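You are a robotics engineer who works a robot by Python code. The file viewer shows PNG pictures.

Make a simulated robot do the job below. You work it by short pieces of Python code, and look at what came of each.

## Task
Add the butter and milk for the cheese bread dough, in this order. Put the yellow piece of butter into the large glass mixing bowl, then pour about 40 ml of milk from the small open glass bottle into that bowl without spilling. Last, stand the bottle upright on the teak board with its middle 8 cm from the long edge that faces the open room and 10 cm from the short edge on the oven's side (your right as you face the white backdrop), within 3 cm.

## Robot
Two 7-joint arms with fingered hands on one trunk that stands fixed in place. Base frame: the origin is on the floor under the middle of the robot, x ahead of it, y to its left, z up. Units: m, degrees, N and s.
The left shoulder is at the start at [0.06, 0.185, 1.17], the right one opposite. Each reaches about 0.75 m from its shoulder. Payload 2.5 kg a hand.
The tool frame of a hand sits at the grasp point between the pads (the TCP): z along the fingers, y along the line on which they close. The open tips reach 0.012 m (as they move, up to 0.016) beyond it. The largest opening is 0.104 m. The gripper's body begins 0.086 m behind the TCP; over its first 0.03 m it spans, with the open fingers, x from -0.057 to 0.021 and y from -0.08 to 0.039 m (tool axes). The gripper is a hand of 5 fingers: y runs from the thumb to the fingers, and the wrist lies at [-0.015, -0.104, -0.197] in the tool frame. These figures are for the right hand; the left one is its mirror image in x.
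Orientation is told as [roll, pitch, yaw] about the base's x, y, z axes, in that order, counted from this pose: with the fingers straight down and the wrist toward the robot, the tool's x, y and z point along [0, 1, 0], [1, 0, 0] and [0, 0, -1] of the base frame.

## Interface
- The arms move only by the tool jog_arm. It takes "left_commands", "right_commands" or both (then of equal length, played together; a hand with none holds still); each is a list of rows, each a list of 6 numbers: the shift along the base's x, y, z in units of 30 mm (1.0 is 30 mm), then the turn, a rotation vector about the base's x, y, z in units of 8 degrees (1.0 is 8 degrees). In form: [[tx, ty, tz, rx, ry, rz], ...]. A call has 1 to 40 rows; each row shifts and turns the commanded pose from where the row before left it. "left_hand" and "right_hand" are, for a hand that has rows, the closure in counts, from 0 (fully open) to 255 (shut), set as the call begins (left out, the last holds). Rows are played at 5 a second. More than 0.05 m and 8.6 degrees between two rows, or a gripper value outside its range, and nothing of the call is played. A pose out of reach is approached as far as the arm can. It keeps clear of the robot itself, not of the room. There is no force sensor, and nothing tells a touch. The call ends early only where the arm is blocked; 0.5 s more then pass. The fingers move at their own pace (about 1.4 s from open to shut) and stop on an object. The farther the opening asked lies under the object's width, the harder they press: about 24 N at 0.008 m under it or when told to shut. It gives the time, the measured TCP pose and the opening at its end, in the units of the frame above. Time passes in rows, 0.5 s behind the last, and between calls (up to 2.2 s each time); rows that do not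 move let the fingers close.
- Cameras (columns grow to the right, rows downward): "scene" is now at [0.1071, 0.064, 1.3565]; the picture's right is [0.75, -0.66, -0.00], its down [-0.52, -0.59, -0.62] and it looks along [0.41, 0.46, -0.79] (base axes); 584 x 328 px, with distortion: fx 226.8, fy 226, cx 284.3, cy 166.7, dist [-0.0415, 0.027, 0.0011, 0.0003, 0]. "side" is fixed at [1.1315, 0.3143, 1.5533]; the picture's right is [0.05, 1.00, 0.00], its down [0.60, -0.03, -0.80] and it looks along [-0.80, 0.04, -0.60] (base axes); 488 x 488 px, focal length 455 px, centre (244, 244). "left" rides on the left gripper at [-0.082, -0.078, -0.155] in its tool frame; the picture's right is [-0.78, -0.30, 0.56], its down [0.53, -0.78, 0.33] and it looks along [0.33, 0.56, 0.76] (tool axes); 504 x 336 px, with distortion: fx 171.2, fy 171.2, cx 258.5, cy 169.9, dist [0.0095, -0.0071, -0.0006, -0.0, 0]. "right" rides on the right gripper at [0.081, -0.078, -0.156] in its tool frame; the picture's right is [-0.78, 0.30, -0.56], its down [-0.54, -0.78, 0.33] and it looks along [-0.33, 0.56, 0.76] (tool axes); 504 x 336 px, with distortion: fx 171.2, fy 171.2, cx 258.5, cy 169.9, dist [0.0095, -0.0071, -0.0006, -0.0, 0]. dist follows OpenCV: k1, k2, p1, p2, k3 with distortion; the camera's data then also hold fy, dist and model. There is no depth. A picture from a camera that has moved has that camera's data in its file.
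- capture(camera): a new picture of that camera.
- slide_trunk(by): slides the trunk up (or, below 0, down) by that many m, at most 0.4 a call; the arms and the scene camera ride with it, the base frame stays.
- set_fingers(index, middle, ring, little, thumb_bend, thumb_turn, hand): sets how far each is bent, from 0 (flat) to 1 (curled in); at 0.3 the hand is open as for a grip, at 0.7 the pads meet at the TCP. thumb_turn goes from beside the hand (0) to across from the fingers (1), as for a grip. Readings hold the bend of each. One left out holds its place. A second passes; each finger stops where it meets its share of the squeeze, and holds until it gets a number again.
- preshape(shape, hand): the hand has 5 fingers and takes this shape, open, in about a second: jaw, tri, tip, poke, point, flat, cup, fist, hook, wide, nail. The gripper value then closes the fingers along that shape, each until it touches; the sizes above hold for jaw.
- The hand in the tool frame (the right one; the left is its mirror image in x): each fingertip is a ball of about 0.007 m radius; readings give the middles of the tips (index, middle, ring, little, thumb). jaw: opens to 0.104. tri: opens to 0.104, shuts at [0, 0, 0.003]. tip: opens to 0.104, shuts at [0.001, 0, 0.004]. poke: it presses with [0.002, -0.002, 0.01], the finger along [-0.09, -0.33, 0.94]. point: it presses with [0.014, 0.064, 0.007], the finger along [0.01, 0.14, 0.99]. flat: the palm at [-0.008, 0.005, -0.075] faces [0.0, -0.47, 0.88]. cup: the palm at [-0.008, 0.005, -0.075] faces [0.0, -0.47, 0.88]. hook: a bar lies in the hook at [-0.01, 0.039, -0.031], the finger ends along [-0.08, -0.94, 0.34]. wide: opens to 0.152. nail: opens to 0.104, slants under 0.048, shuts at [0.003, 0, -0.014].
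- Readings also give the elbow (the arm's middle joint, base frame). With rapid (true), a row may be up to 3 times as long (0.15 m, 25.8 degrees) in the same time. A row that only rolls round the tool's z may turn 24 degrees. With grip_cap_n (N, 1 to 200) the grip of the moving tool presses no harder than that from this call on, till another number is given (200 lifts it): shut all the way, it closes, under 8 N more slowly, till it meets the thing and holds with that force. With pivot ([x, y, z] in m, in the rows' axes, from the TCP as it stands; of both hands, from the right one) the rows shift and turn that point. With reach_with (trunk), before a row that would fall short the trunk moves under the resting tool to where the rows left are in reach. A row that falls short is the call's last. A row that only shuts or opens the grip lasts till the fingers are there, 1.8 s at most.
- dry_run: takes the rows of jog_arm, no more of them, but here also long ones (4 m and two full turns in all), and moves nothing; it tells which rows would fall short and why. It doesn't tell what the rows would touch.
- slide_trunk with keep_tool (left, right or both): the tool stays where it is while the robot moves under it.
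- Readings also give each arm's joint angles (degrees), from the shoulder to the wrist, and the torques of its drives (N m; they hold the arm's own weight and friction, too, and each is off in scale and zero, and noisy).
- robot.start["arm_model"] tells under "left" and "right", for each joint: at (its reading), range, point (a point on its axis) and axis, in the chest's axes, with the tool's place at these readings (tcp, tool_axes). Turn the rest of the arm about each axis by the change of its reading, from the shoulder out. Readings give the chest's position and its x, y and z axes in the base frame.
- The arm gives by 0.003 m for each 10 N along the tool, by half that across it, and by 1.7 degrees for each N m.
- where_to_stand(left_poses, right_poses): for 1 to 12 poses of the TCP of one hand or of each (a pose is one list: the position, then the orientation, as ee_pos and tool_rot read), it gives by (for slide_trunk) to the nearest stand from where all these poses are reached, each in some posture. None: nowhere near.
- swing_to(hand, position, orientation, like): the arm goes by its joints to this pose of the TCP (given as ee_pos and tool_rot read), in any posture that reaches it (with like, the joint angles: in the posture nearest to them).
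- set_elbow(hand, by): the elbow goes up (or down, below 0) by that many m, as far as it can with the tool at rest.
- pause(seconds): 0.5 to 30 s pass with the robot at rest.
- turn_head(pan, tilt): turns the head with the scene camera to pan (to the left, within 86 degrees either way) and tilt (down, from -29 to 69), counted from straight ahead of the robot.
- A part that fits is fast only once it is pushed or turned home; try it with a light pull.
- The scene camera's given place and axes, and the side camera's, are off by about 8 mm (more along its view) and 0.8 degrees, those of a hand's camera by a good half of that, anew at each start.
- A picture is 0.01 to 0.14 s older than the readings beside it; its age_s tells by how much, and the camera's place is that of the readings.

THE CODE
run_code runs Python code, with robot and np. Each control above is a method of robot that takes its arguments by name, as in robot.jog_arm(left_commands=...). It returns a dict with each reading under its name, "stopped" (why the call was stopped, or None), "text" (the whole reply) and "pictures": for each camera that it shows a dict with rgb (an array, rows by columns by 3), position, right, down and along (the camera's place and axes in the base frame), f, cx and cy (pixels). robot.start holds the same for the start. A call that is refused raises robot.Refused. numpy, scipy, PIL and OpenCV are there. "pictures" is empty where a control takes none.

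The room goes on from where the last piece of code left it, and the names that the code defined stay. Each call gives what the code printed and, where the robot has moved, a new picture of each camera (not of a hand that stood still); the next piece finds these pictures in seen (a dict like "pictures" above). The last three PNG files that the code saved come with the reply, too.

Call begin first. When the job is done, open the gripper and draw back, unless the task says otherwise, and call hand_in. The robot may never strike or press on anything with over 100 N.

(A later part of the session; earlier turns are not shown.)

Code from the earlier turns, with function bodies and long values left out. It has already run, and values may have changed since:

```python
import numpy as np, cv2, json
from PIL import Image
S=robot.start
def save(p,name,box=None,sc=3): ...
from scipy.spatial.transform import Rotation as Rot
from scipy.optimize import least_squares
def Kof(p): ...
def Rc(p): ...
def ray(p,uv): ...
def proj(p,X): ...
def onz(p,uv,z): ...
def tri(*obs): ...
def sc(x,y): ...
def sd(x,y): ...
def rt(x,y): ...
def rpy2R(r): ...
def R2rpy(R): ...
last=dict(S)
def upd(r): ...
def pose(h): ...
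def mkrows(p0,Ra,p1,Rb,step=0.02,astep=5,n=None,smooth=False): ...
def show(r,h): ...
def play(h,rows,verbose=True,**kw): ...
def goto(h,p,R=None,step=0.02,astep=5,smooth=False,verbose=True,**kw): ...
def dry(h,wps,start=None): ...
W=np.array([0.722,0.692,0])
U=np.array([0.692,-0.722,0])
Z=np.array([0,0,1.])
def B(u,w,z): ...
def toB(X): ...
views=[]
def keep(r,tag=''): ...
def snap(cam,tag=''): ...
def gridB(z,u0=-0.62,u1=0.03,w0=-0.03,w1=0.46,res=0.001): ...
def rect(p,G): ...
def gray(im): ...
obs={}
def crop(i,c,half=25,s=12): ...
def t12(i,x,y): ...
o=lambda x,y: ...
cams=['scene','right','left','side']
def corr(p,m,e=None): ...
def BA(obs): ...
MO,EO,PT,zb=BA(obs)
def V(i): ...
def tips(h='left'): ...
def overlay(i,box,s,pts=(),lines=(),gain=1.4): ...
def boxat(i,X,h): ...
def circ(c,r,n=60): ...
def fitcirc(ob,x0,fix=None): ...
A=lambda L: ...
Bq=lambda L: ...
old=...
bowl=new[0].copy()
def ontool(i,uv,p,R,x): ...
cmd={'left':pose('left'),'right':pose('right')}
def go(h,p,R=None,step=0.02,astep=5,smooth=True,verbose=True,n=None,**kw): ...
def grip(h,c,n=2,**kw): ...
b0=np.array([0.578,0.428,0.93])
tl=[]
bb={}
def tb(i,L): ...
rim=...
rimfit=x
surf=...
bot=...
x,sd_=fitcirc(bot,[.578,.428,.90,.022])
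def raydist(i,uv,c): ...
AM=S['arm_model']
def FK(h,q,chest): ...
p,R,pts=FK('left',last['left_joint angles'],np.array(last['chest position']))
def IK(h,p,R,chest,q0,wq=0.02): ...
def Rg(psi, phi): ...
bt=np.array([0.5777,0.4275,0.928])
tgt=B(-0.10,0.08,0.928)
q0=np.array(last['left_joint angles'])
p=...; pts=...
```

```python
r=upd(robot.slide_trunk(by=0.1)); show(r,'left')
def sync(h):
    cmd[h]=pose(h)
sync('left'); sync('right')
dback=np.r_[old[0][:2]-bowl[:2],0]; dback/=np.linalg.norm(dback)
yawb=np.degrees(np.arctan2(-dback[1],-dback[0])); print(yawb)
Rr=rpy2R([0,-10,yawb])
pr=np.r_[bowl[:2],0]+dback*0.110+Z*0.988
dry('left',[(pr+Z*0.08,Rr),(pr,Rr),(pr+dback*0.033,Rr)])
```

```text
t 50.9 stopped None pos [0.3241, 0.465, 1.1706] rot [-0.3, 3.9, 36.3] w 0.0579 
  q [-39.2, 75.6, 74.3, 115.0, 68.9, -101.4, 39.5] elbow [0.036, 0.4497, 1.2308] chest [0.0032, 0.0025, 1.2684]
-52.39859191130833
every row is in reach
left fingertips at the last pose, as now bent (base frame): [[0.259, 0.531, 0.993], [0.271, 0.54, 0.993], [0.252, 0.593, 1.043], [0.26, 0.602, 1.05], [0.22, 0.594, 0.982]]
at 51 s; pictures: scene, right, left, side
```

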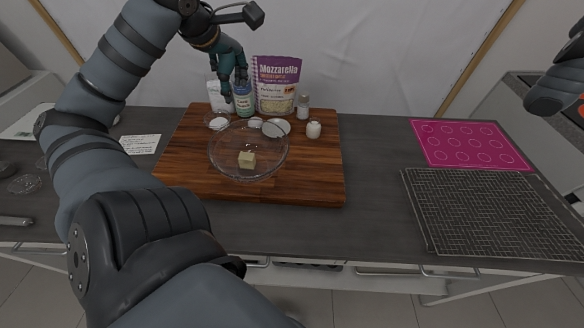

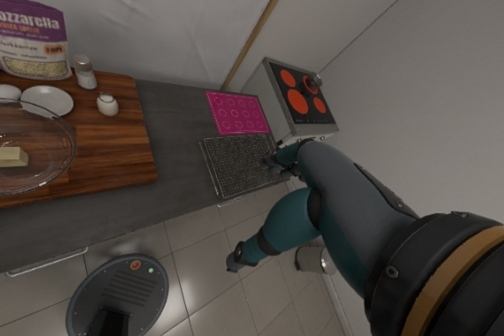

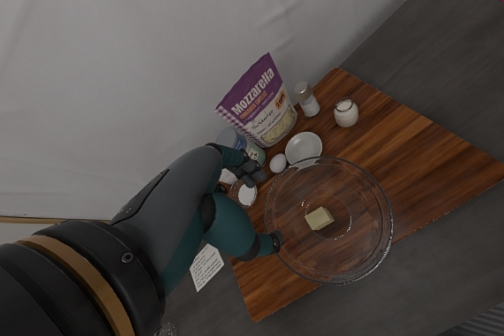

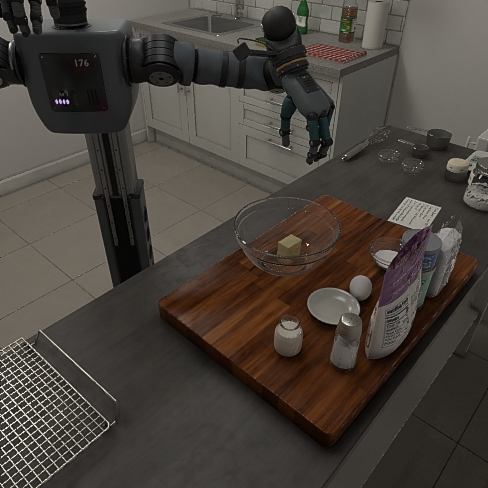

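```python
r=go('left',pr+Z*0.075,Rr,step=0.025,astep=7)
r=go('left',pr+Z*0.03,Rr,step=0.015)
il=snap('left');isd=snap('side')
Image.fromarray(np.hstack([overlay(il,boxat(il,pose('left')[0],120),3.5,[tips(),circ(bowl[:3],bowl[3],40)]),overlay(isd,boxat(isd,bowl[:3],84),5,[tips(),circ(bowl[:3],bowl[3],40)])])).save('a.png')
```

```text
t 55.7 stopped None pos [0.2628, 0.5395, 1.0654] rot [0.0, -9.9, -52.4] w 0.0579 
  q [-28.2, 72.8, 53.8, 53.8, 110.8, -105.7, -91.6] elbow [0.041, 0.4452, 1.2091] chest [0.0024, 0.0034, 1.2726]
  err [0.0011 0.0017 0.0024] [ 0.0792  0.061  -0.0014]
t 57.0 stopped None pos [0.2632, 0.5401, 1.0198] rot [0.0, -9.9, -52.4] w 0.0579 
  q [-24.6, 70.8, 44.0, 50.5, 111.6, -101.2, -97.8] elbow [0.0411, 0.4438, 1.1943] chest [0.0025, 0.0034, 1.2726]
  err [0.0015 0.0023 0.0018] [ 0.0792  0.061  -0.0014]
at 57 s; pictures: scene, left, side, a.png
```

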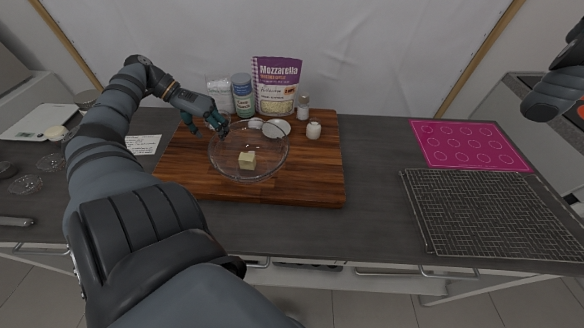

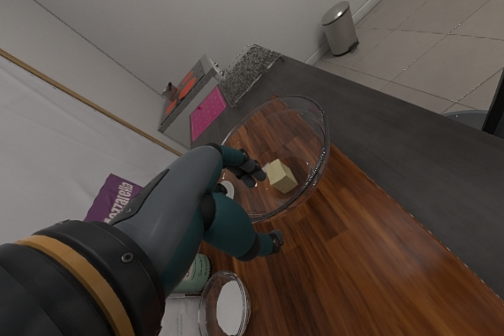

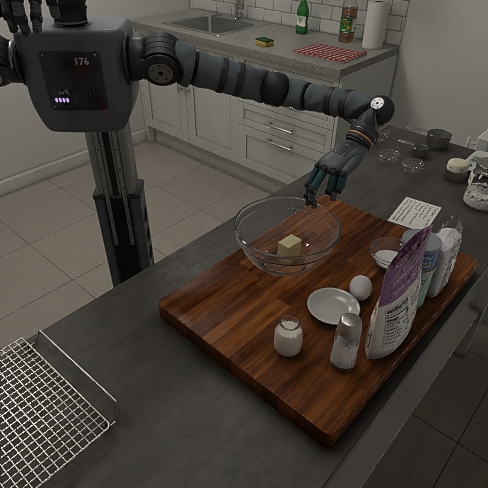

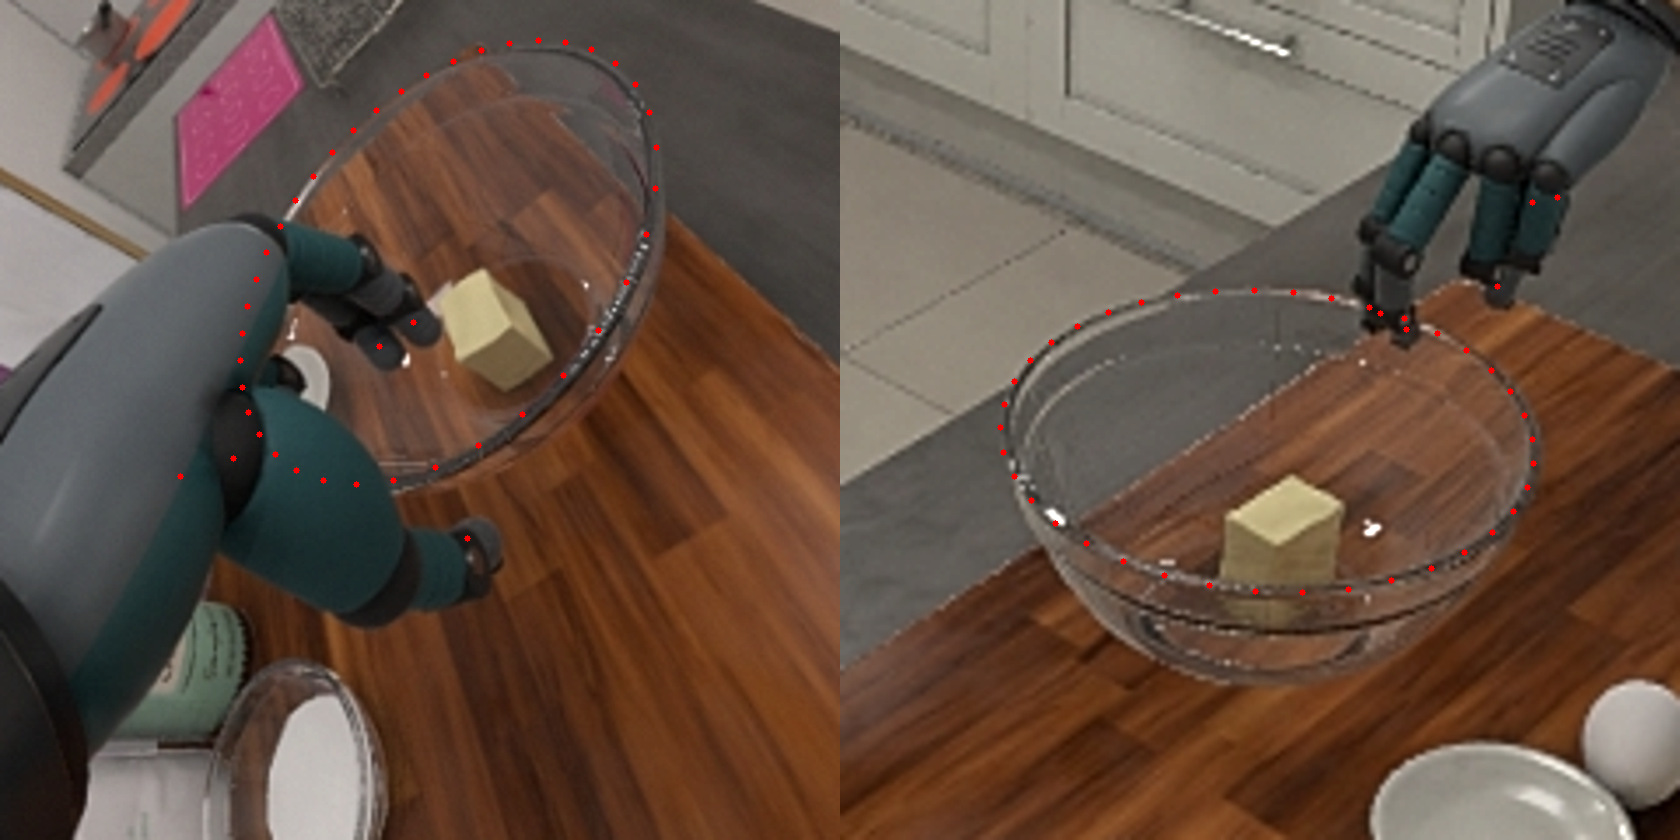

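```python
r=go('left',pr-Z*0.004-dback*0.001,Rr,step=0.01)
r=grip('left',200,2,grip_cap_n=6)
r=grip('left',255,5,grip_cap_n=6)
il=snap('left');isd=snap('side')
Image.fromarray(np.hstack([overlay(il,boxat(il,pose('left')[0],120),3.5,[tips(),circ(bowl[:3],bowl[3],40)]),overlay(isd,boxat(isd,bowl[:3],84),5,[tips(),circ(bowl[:3],bowl[3],40)])])).save('a.png')
```

```text
t 58.7 stopped None pos [0.2624, 0.5379, 0.9858] rot [0.0, -10.0, -52.5] w 0.0579 
  q [-19.8, 69.0, 35.8, 47.5, 111.4, -98.2, -102.2] elbow [0.0463, 0.4419, 1.1844] chest [0.0024, 0.0033, 1.2726]
  err [0.0001 0.0009 0.0018] [ 0.      0.     -0.1014]
None 0.0234 [0.62, 0.62, 0.95, 0.96, 0.61, 1.0] [[-0.0076, 0.0187, 0.004], [0.009, 0.0181, 0.0044], [0.0255, -0.0076, -0.055], [0.0357, -0.0073, -0.0625], [-0.0007, -0.0187, 0.0027]]
None 0.0 [0.68, 0.69, 1.0, 1.0, 0.7, 1.0] [[-0.0091, 0.0063, 0.0055], [0.009, 0.0078, 0.0037], [0.0254, -0.0069, -0.0628], [0.0361, -0.0071, -0.0687], [0.0002, -0.0081, 0.0032]]
at 63 s; pictures: scene, left, side, a.png
```

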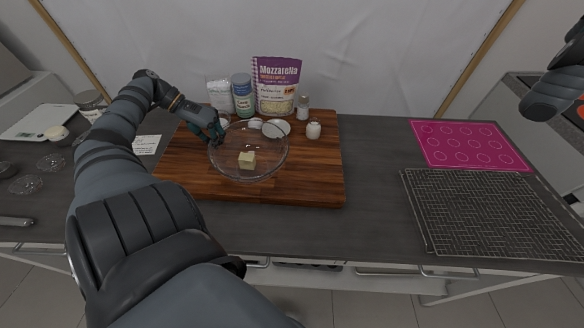

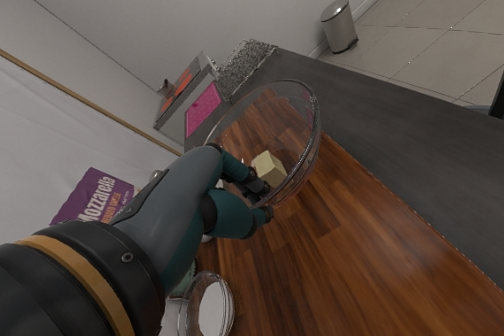

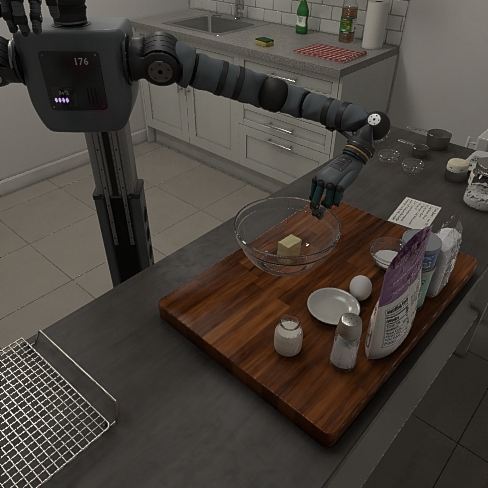

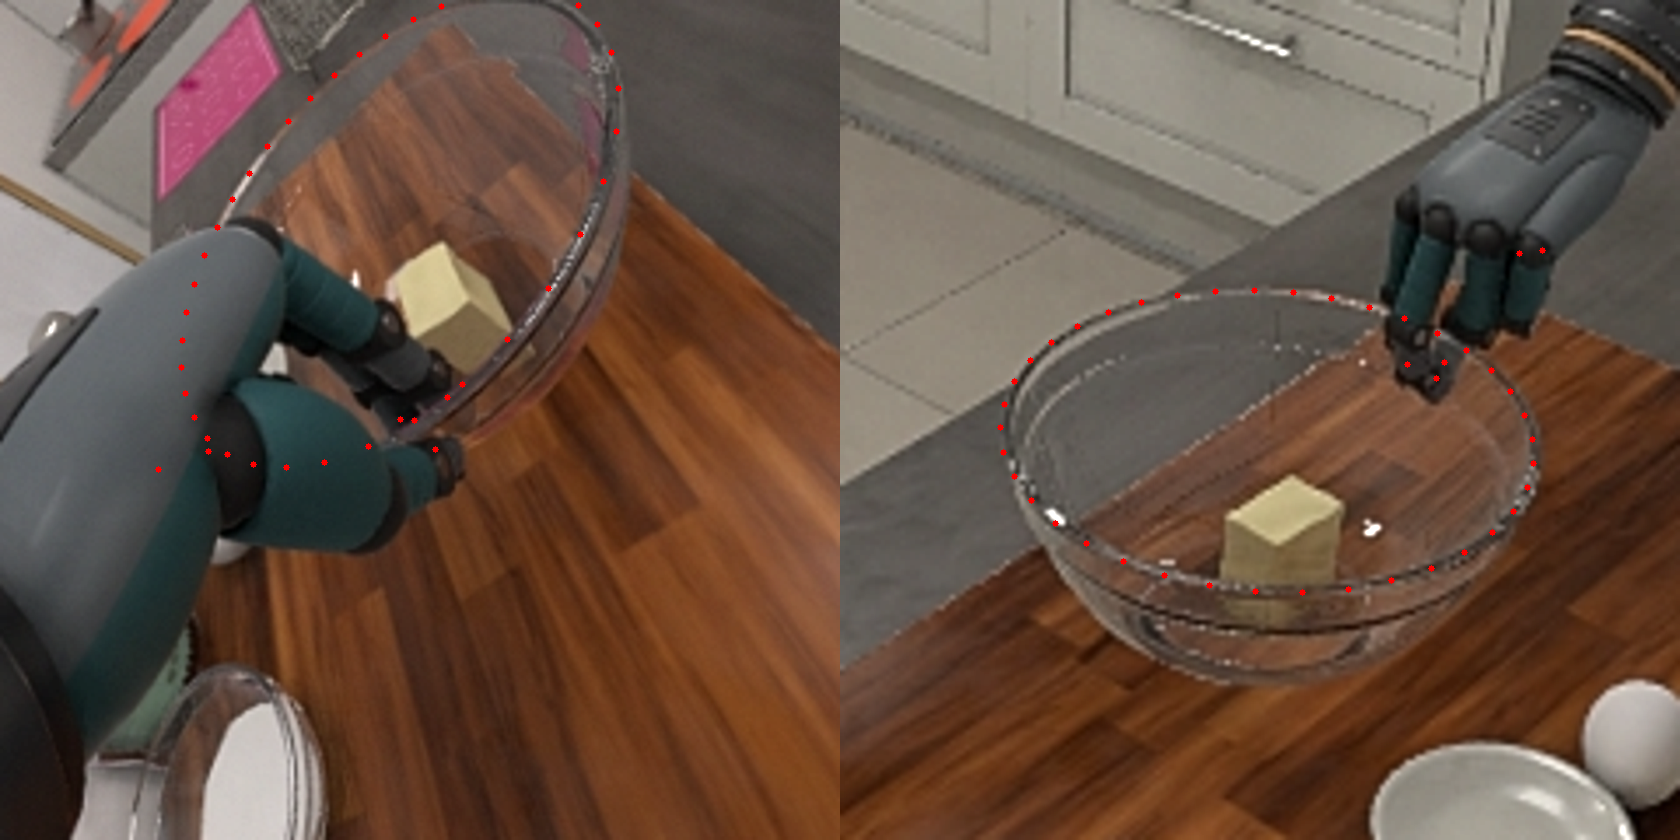

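```python
r=go('left',cmd['left'][0]+dback*0.034+Z*0.001,step=0.004)
print(r['left_bend'],r['left_fingertips'])
bowl2=bowl.copy(); bowl2[:2]+=dback[:2]*0.033
il=snap('left');isd=snap('side')
Image.fromarray(np.hstack([overlay(il,boxat(il,pose('left')[0],120),3.5,[tips(),circ(bowl2[:3],bowl[3],40)]),overlay(isd,boxat(isd,bowl[:3],84),5,[tips(),circ(bowl2[:3],bowl[3],40)])])).save('a.png')
```

```text
t 65.7 stopped None pos [0.2439, 0.5642, 0.987] rot [0.0, -10.0, -52.5] w 0.0 
  q [-6.0, 73.3, 23.0, 29.8, 110.4, -103.7, -112.8] elbow [0.07, 0.4448, 1.1995] chest [0.0035, 0.0025, 1.2708]
  err [0.0023 0.0002 0.002 ] [ 0.      0.     -0.1014]
[0.68, 0.69, 1.0, 1.0, 0.7, 1.0] [[-0.009, 0.0071, 0.0052], [0.009, 0.0078, 0.0037], [0.0257, -0.0031, -0.0643], [0.0367, -0.0063, -0.071], [0.0002, -0.0081, 0.0032]]
at 66 s; pictures: scene, left, side, a.png
```

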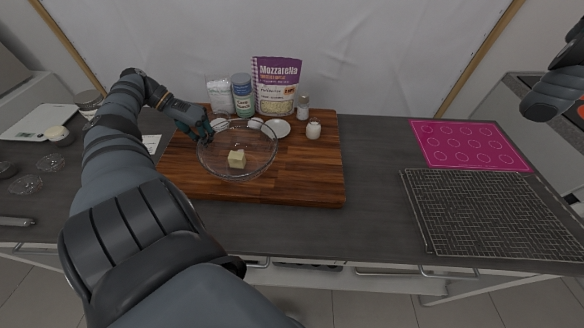

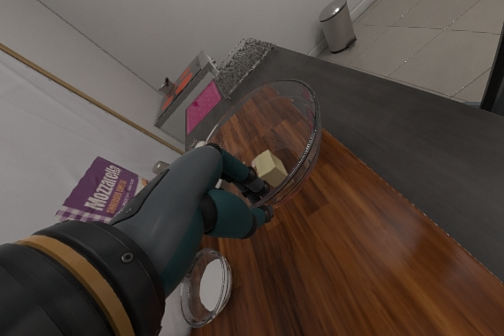

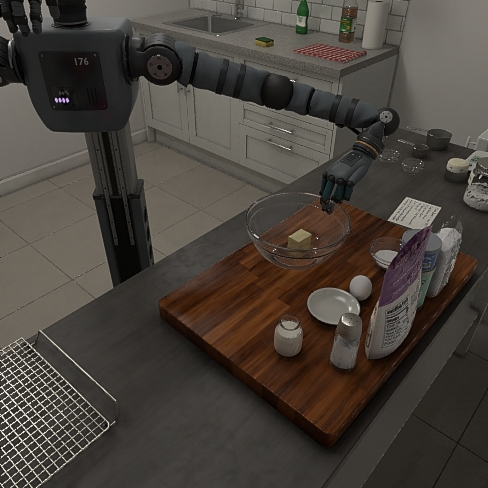

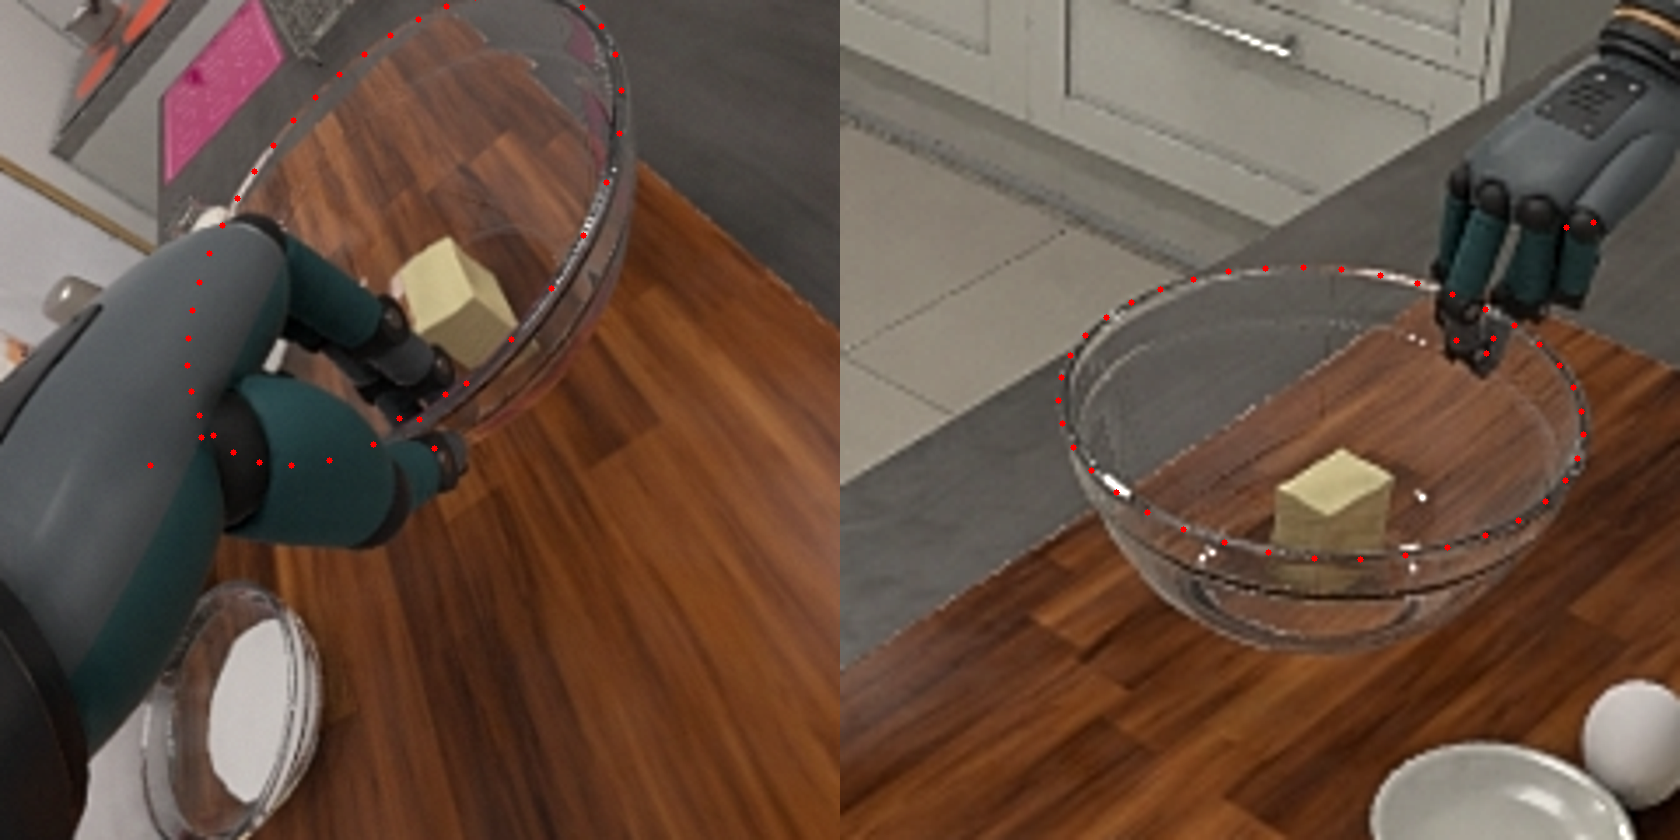

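```python
r=grip('left',110,5)
r=go('left',cmd['left'][0]+Z*0.04,step=0.012)
r=go('left',[0.30,0.50,1.11],rpy2R([0,-10,-30]),step=0.025)
bowl=bowl2.copy()
Rgr=Rg(0,42); print(R2rpy(Rgr))
bc0=np.array([0.5777,0.4275,0.896])
pg=bc0+Z*0.030-Rgr[:,2]*0.002
pre=pg-Rgr[:,2]*0.07
dry('left',[([0.46,0.42,1.10],Rg(-25,55)),(pre+Z*0.04,Rgr),(pre,Rgr),(pg,Rgr)])
```

```text
None 0.0606 [0.47, 0.47, 0.95, 0.96, 0.46, 1.0] [[-0.0083, 0.0355, 0.005], [0.008, 0.0371, 0.0046], [0.0252, -0.0065, -0.0551], [0.0359, -0.0082, -0.0618], [-0.0005, -0.038, 0.0031]]
t 70.4 stopped None pos [0.2428, 0.5645, 1.0249] rot [0.1, -9.8, -52.5] w 0.0606 
  q [-21.7, 75.7, 38.5, 37.7, 113.8, -105.0, -106.2] elbow [0.0528, 0.4504, 1.2154] chest [0.003, 0.0044, 1.2725]
  err [ 0.0012  0.0005 -0.0001] [ 0.2186  0.0438 -0.0842]
t 73.1 stopped None pos [0.2996, 0.5005, 1.1112] rot [0.1, -9.9, -30.2] w 0.0606 
  q [-34.6, 63.2, 69.8, 84.8, 103.5, -92.0, -53.6] elbow [0.004, 0.4334, 1.1833] chest [0.0029, 0.0041, 1.2718]
  err [-0.0004  0.0005  0.0012] [ 0.1354  0.0371 -0.1827]
[-48.   0.  90.]
every row is in reach
left fingertips at the last pose, as now bent (base frame): [[0.585, 0.465, 0.931], [0.575, 0.465, 0.919], [0.519, 0.421, 0.946], [0.507, 0.42, 0.943], [0.579, 0.39, 0.926]]
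at 73 s; pictures: scene, left, side
```

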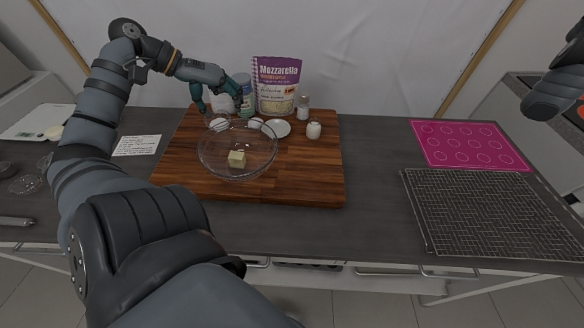

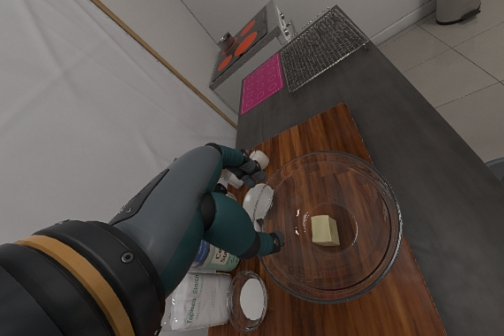

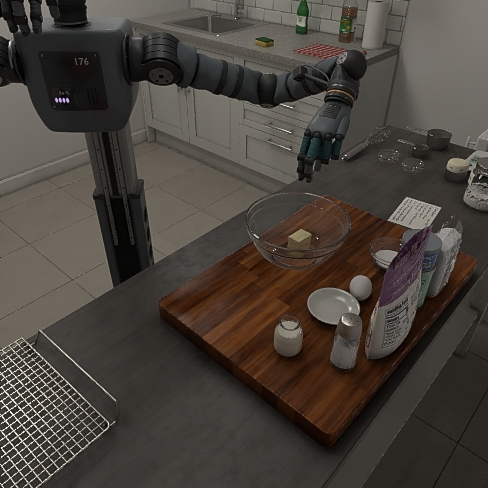

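```python
r=go('left',[0.46,0.42,1.10],Rg(-25,55),step=0.025,astep=7,left_hand=50,grip_cap_n=200)
r=go('left',pre+Z*0.05,Rgr,step=0.02,astep=6)
print(r['left_fingertips'])
def bottle_lines(c,Rb_=np.eye(3)):
    return [c+circ([0,0,h],rr,40)@Rb_.T for h,rr in[(0.002,0.0245),(0.035,0.0255),(0.066,0.0185)]]
il=snap('left');isd=snap('side')
Image.fromarray(np.hstack([overlay(il,boxat(il,bc0+Z*.04,60),7,[tips()],bottle_lines(bc0)),overlay(isd,boxat(isd,pose('left')[0],84),5,[tips()],bottle_lines(bc0))])).save('a.png')
```

```text
t 77.6 stopped None pos [0.4622, 0.4212, 1.1016] rot [-35.1, -0.2, 64.8] w 0.0865 
  q [-23.7, 78.1, 28.1, 117.3, 43.2, -66.6, 103.8] elbow [0.056, 0.453, 1.2265] chest [0.0027, 0.0025, 1.2706]
  err [0.0022 0.0012 0.0016] [ 0.1387 -0.1754 -0.2002]
t 80.2 stopped None pos [0.5232, 0.4283, 1.026] rot [-47.8, -0.4, 89.9] w 0.0865 
  q [14.0, 49.7, -12.4, 103.9, 0.6, -76.6, 126.1] elbow [0.1242, 0.3889, 1.102] chest [0.0032, 0.002, 1.2701]
  err [-0.001   0.0008  0.0018] [ 0.4002  0.1997 -0.0993]
[[-0.0088, 0.0494, 0.0049], [0.0077, 0.0488, 0.0041], [0.0252, -0.0065, -0.0551], [0.0359, -0.0082, -0.0618], [-0.0004, -0.0502, 0.0035]]
at 80 s; pictures: scene, left, side, a.png
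```

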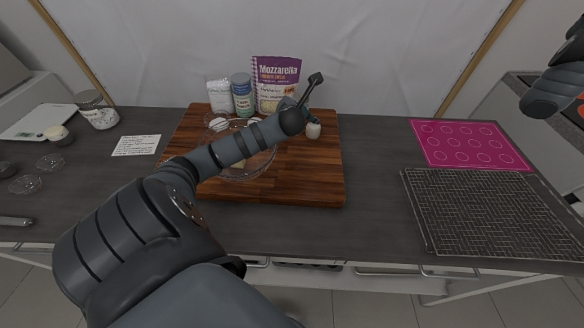

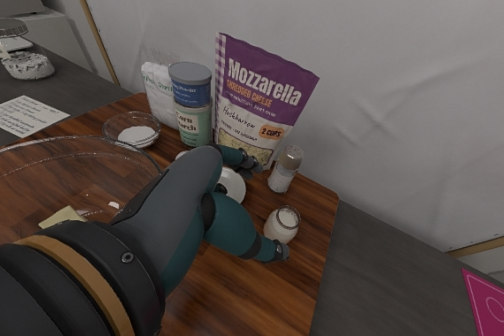

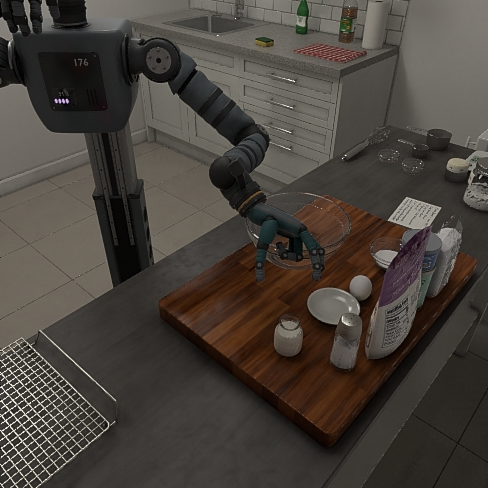

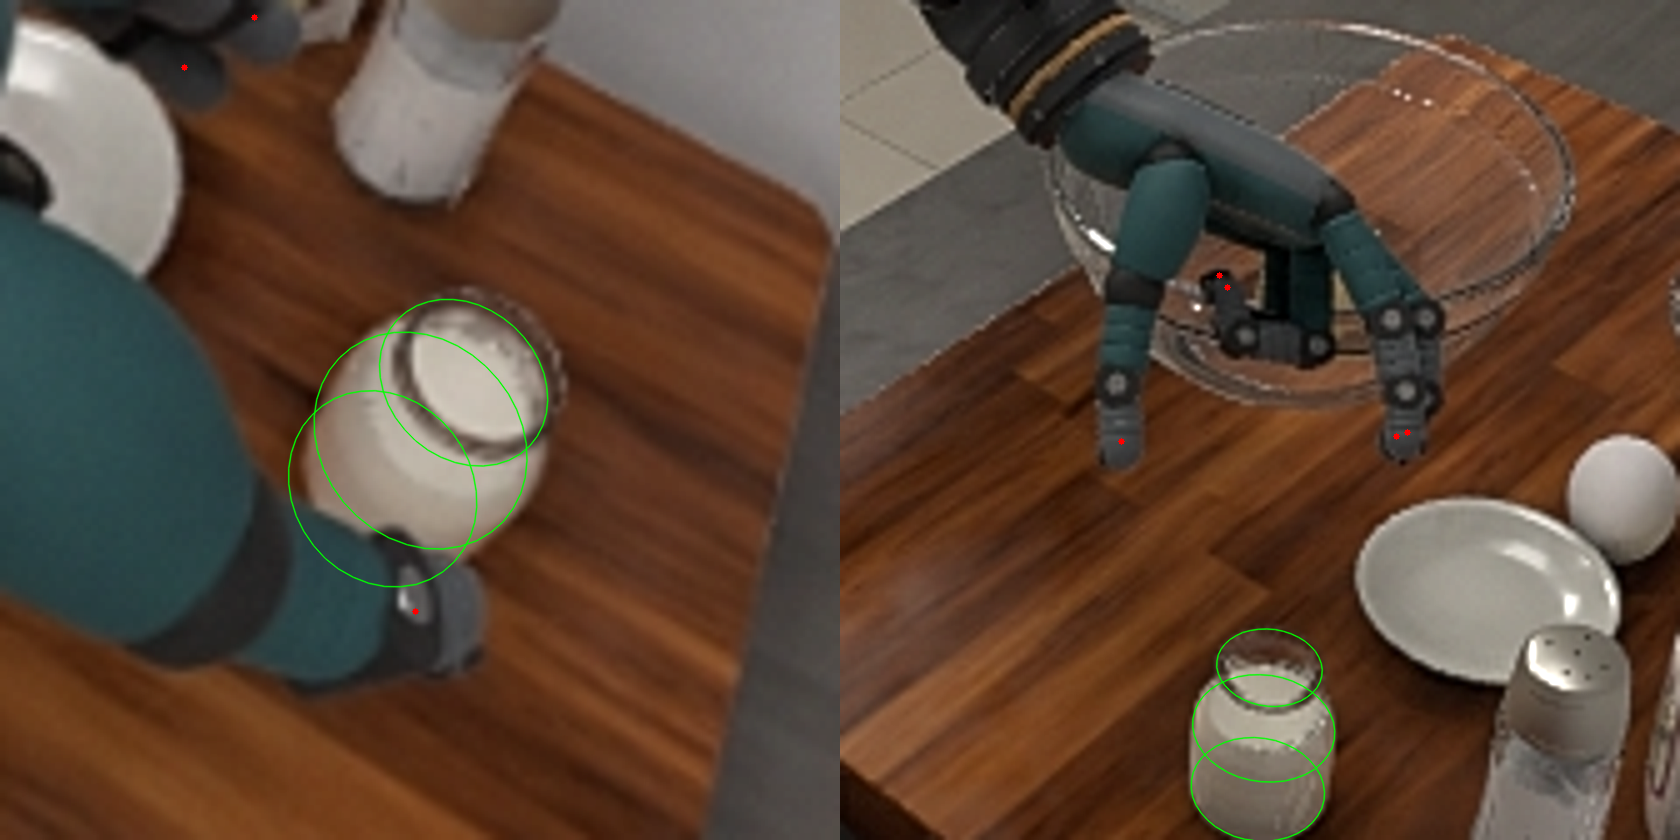

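```python
def segd(P,a,b):
    t=np.clip(((P-a)@(b-a))/((b-a)@(b-a)),0,1); return np.linalg.norm(P-(a+t[:,None]*(b-a)),axis=1)
def clear(h='left'):
    p,R,pts=FK(h,last[h+'_joint angles'],np.array(last['chest position'])); P=circ(bowl[:3],bowl[3],120)
    print('axis-to-rim: upper %.3f fore %.3f hand %.3f'%(segd(P,pts[1],pts[3]).min(),segd(P,pts[3],pts[5]).min(),segd(P,pts[5],p+R@np.array([.015,0.0,-.085])).min()),'elbow',pts[3],'wrist',pts[5])
clear()
Rgr=Rg(6,42); pg=bc0+[0.001,0,0.030]-Rgr[:,2]*0.002; pre=pg-Rgr[:,2]*0.06
r=go('left',pre,Rgr,step=0.012); clear()
il=snap('left');isd=snap('side')
Image.fromarray(np.hstack([overlay(il,boxat(il,bc0+Z*.04,60),7,[tips()],bottle_lines(bc0)),overlay(isd,boxat(isd,pose('left')[0],84),5,[tips()],bottle_lines(bc0))])).save('a.png')
```

```text
axis-to-rim: upper 0.140 fore 0.128 hand 0.086 elbow [0.1231 0.3882 1.1031] wrist [0.3656 0.3212 1.1492]
t 82.3 stopped None pos [0.5331, 0.4242, 0.9682] rot [-47.8, -0.3, 95.6] w 0.0865 
  q [16.2, 41.4, -18.1, 93.5, -10.3, -74.6, 133.1] elbow [0.1355, 0.3594, 1.0767] chest [0.0043, 0.0034, 1.2694]
  err [0.0002 0.0015 0.0007] [ 0.2783  0.2293 -0.3995]
axis-to-rim: upper 0.123 fore 0.095 hand 0.053 elbow [0.1382 0.3604 1.0771] wrist [0.3872 0.3037 1.0916]
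at 82 s; pictures: scene, left, side, a.png
```

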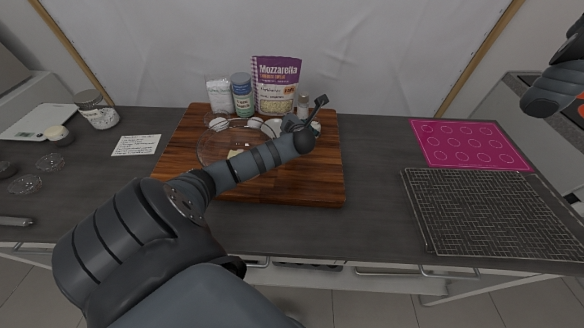

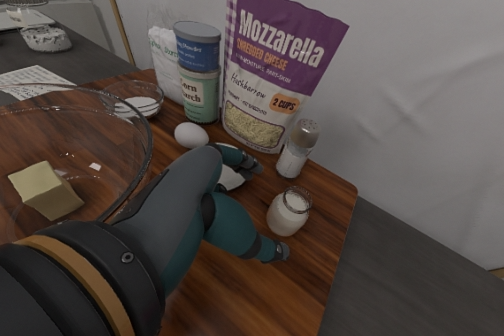

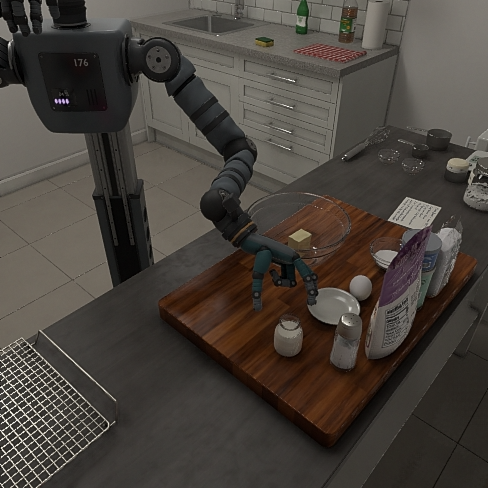

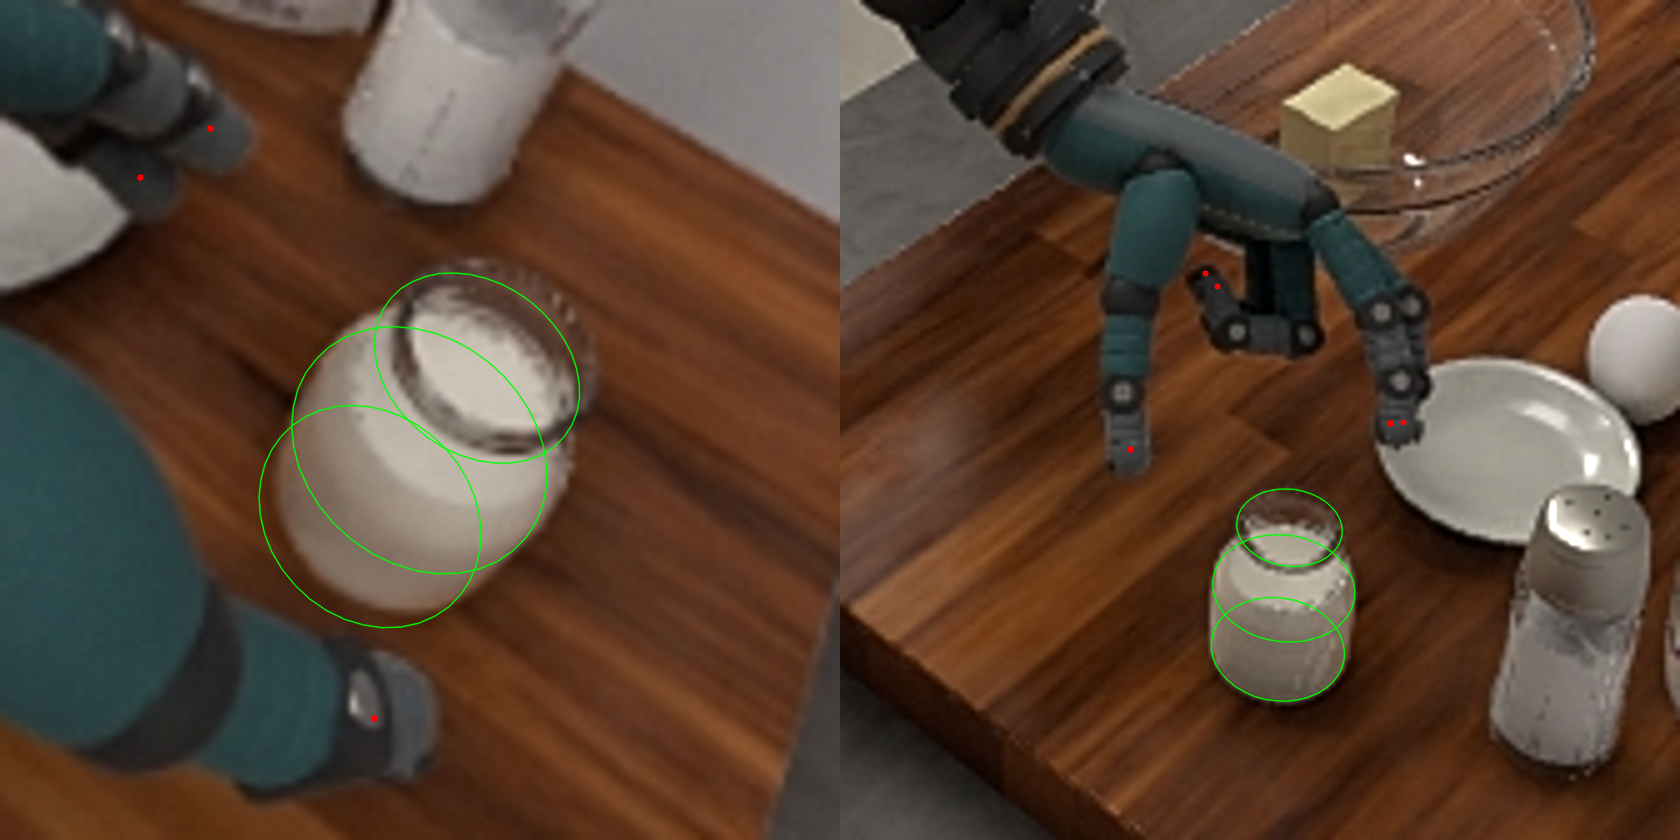

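```python
def addfeats(i,ref=4,thr=0.9,h=18,s=7):
    Gz=gridB(zb); g0=gray(rect(V(ref),Gz)); g=gray(rect(V(i),Gz)); out=[]
    for k in [0,1,2,3,4,6,7,10]:
        n='F%d'%k; b=toB(PT[n]); xf=(b[0]+0.62)/0.001; yf=(0.46-b[1])/0.001; x,y=int(round(xf)),int(round(yf))
        T=g0[y-h:y+h+1,x-h:x+h+1]; I=g[y-h-s:y+h+s+1,x-h-s:x+h+s+1]
        m=cv2.matchTemplate(I,T,cv2.TM_CCOEFF_NORMED); _,mx,_,(a,b)=cv2.minMaxLoc(m)
        if mx>thr and 0<a<m.shape[1]-1 and 0<b<m.shape[0]-1:
            da=0.5*(m[b,a-1]-m[b,a+1])/(m[b,a-1]-2*m[b,a]+m[b,a+1]); db=0.5*(m[b-1,a]-m[b+1,a])/(m[b-1,a]-2*m[b,a]+m[b+1,a])
            dx,dy=a+da-s,b+db-s
            obs[(n,i)]=proj(V(i),PT[n]+U*dx*.001-W*dy*.001)[0]; out.append('%s(%.1f,%.1f)'%(n,dx,dy))
    print(i,out)
lv=[j for j in range(14,len(views)) if views[j]['cam']=='left']; print(lv)
for j in lv: addfeats(j)
def t7(i,box,L): return [(box[0]+x/7-.5,box[1]+y/7-.5) for x,y in L]
bxA=boxat(lv[-2],bc0+Z*.04,60); bxB=boxat(lv[-1],bc0+Z*.04,60)
rim2=rim+[(lv[-2],t7(0,bxA,[(393,355),(415,305),(470,287),(535,315),(568,385),(550,440),(495,457),(425,425)])),(lv[-1],t7(0,bxB,[(392,330),(415,275),(480,256),(555,290),(600,370),(580,432),(515,454),(430,415)]))]
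Image.fromarray(np.hstack([overlay(j,(200,20,380,220),5,[[PT['salt'],PT['bagR'],PT['bagL']]]) for j in lv[-2:]])).save('a.png')
```

```text
[15, 18, 20, 22, 24, 26, 28, 30, 32, 34, 36]
15 ['F0(0.4,0.7)', 'F6(0.2,1.1)', 'F10(0.2,1.5)']
18 ['F10(0.7,2.4)']
20 ['F6(0.8,1.3)', 'F10(0.9,1.3)']
22 ['F6(-1.2,0.3)', 'F7(-1.5,0.1)', 'F10(0.3,0.1)']
24 ['F1(-5.9,0.6)', 'F6(-1.7,1.3)', 'F7(-5.5,1.1)']
26 ['F6(2.0,0.3)', 'F7(0.5,0.3)', 'F10(-0.1,0.3)']
28 ['F3(-0.2,-1.3)', 'F4(1.4,-1.7)', 'F7(-0.8,-0.2)']
30 ['F1(-0.2,-1.1)', 'F3(1.2,-1.8)', 'F4(2.9,-2.3)']
32 ['F1(2.9,-0.5)', 'F2(4.1,-0.9)', 'F3(2.0,-0.9)', 'F4(4.1,-1.3)']
34 ['F10(2.7,-3.4)']
36 ['F10(1.8,-3.8)']
at 82 s; pictures: a.png
```

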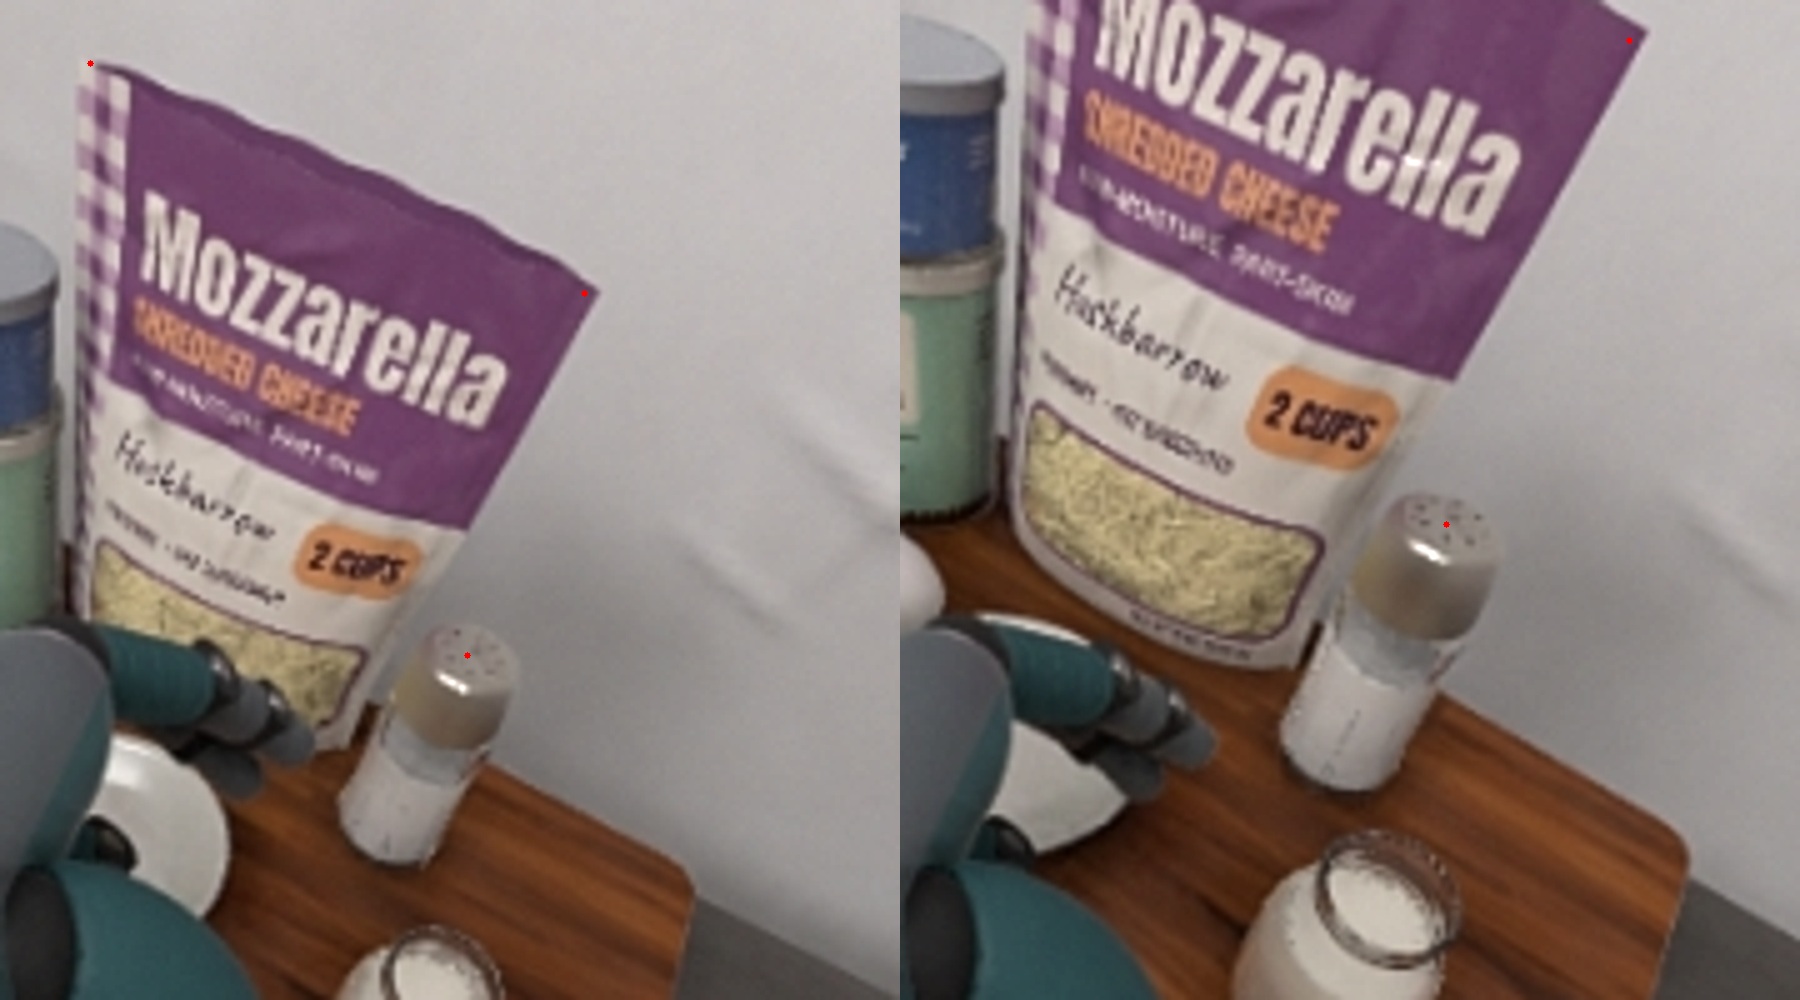

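```python
t5=lambda x,y:np.array([200+(x%900)/5-.5,20+y/5-.5])
obs[('bagR',34)]=t5(600,290);obs[('bagR',36)]=t5(1648,32);obs[('salt',34)]=t5(470,651);obs[('salt',36)]=t5(1451,519)
obs[('bagR',15)]=np.array([70+397/3.5-.5,-5/3.5-.5]);obs[('bagL',15)]=np.array([70+22/3.5-.5,503/3.5-.5]);obs[('salt',15)]=np.array([70+735/3.5-.5,317/3.5-.5])
for k in [('F1',24),('F7',24)]: obs.pop(k,None)
MO,EO,PT,zb=BA(obs)
for c in cams: print(c,MO[c][:3],np.degrees(MO[c][3:]))
for n in ['F0','F10','salt','bagR','bNR']: print(n,PT[n])
x,sd_=fitcirc(rim2,[.578,.428,.965,.017]); print('rim',x,sd_); rimfit=x
print('bottom',fitcirc(bot,[.578,.428,.90,.022]),'surf',fitcirc(surf,[.578,.428,.95,.02]))
```

```text
rms 0.7735299486020605 zb 0.9001295494327652 sd 0.0011156876293976544
scene [ 0.0036  0.0016 -0.0056] [0.1619 0.5563 0.0733]
right [ 0.0008 -0.0007  0.0017] [0.0761 0.1424 0.0424]
left [-0.0052 -0.0033 -0.0016] [-0.1885  0.2891  0.4154]
side [-0.0017 -0.0006  0.0052] [-0.2187  0.4826 -0.2398]
F0 [0.4748 0.4482 0.9001]
F10 [0.6916 0.4586 0.9001]
salt [0.6167 0.5196 1.0086]
bagR [0.6275 0.5515 1.1112]
bNR [0.495  0.508  0.9079]
rim [0.5781 0.4283 0.9655 0.0189] 0.0008943822980726208
bottom (array([0.5783, 0.4287, 0.9019, 0.0246]), np.float64(0.000679164987000239)) surf (array([0.5777, 0.428 , 0.9445, 0.0202]), np.float64(0.0008427915592938171))
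at 82 s; pictures: none, as the robot has not moved
```

```python
bc0=np.array([0.5781,0.4284,0.900])
pg=bc0+[0,0,0.029]-Rgr[:,2]*0.002-np.array([0.0,0.001,0.001])
r=go('left',pg,Rgr,step=0.008); clear()
il=snap('left');isd=snap('side')
print(tips()-bc0)
Image.fromarray(np.hstack([overlay(il,boxat(il,bc0+Z*.04,60),7,[tips()],bottle_lines(bc0)),overlay(isd,boxat(isd,pose('left')[0],60),7,[tips()],bottle_lines(bc0))])).save('a.png')
```

```text
t 85.0 stopped None pos [0.5765, 0.4282, 0.9332] rot [-47.7, -0.3, 96.1] w 0.0865 
  q [25.5, 33.7, -21.7, 73.9, -15.5, -64.7, 134.2] elbow [0.1753, 0.3294, 1.0712] chest [0.0046, 0.0033, 1.2694]
  err [-0.0001  0.001   0.0039] [0.2667 0.3299 0.1008]
axis-to-rim: upper 0.112 fore 0.081 hand 0.083 elbow [0.1778 0.3301 1.0718] wrist [0.432  0.3064 1.0561]
[[ 0.0026  0.0499  0.0367]
 [-0.0089  0.0481  0.025 ]
 [-0.0583 -0.0129  0.0516]
 [-0.0702 -0.0159  0.0482]
 [ 0.0066 -0.0498  0.0309]]
at 85 s; pictures: scene, left, side, a.png
```

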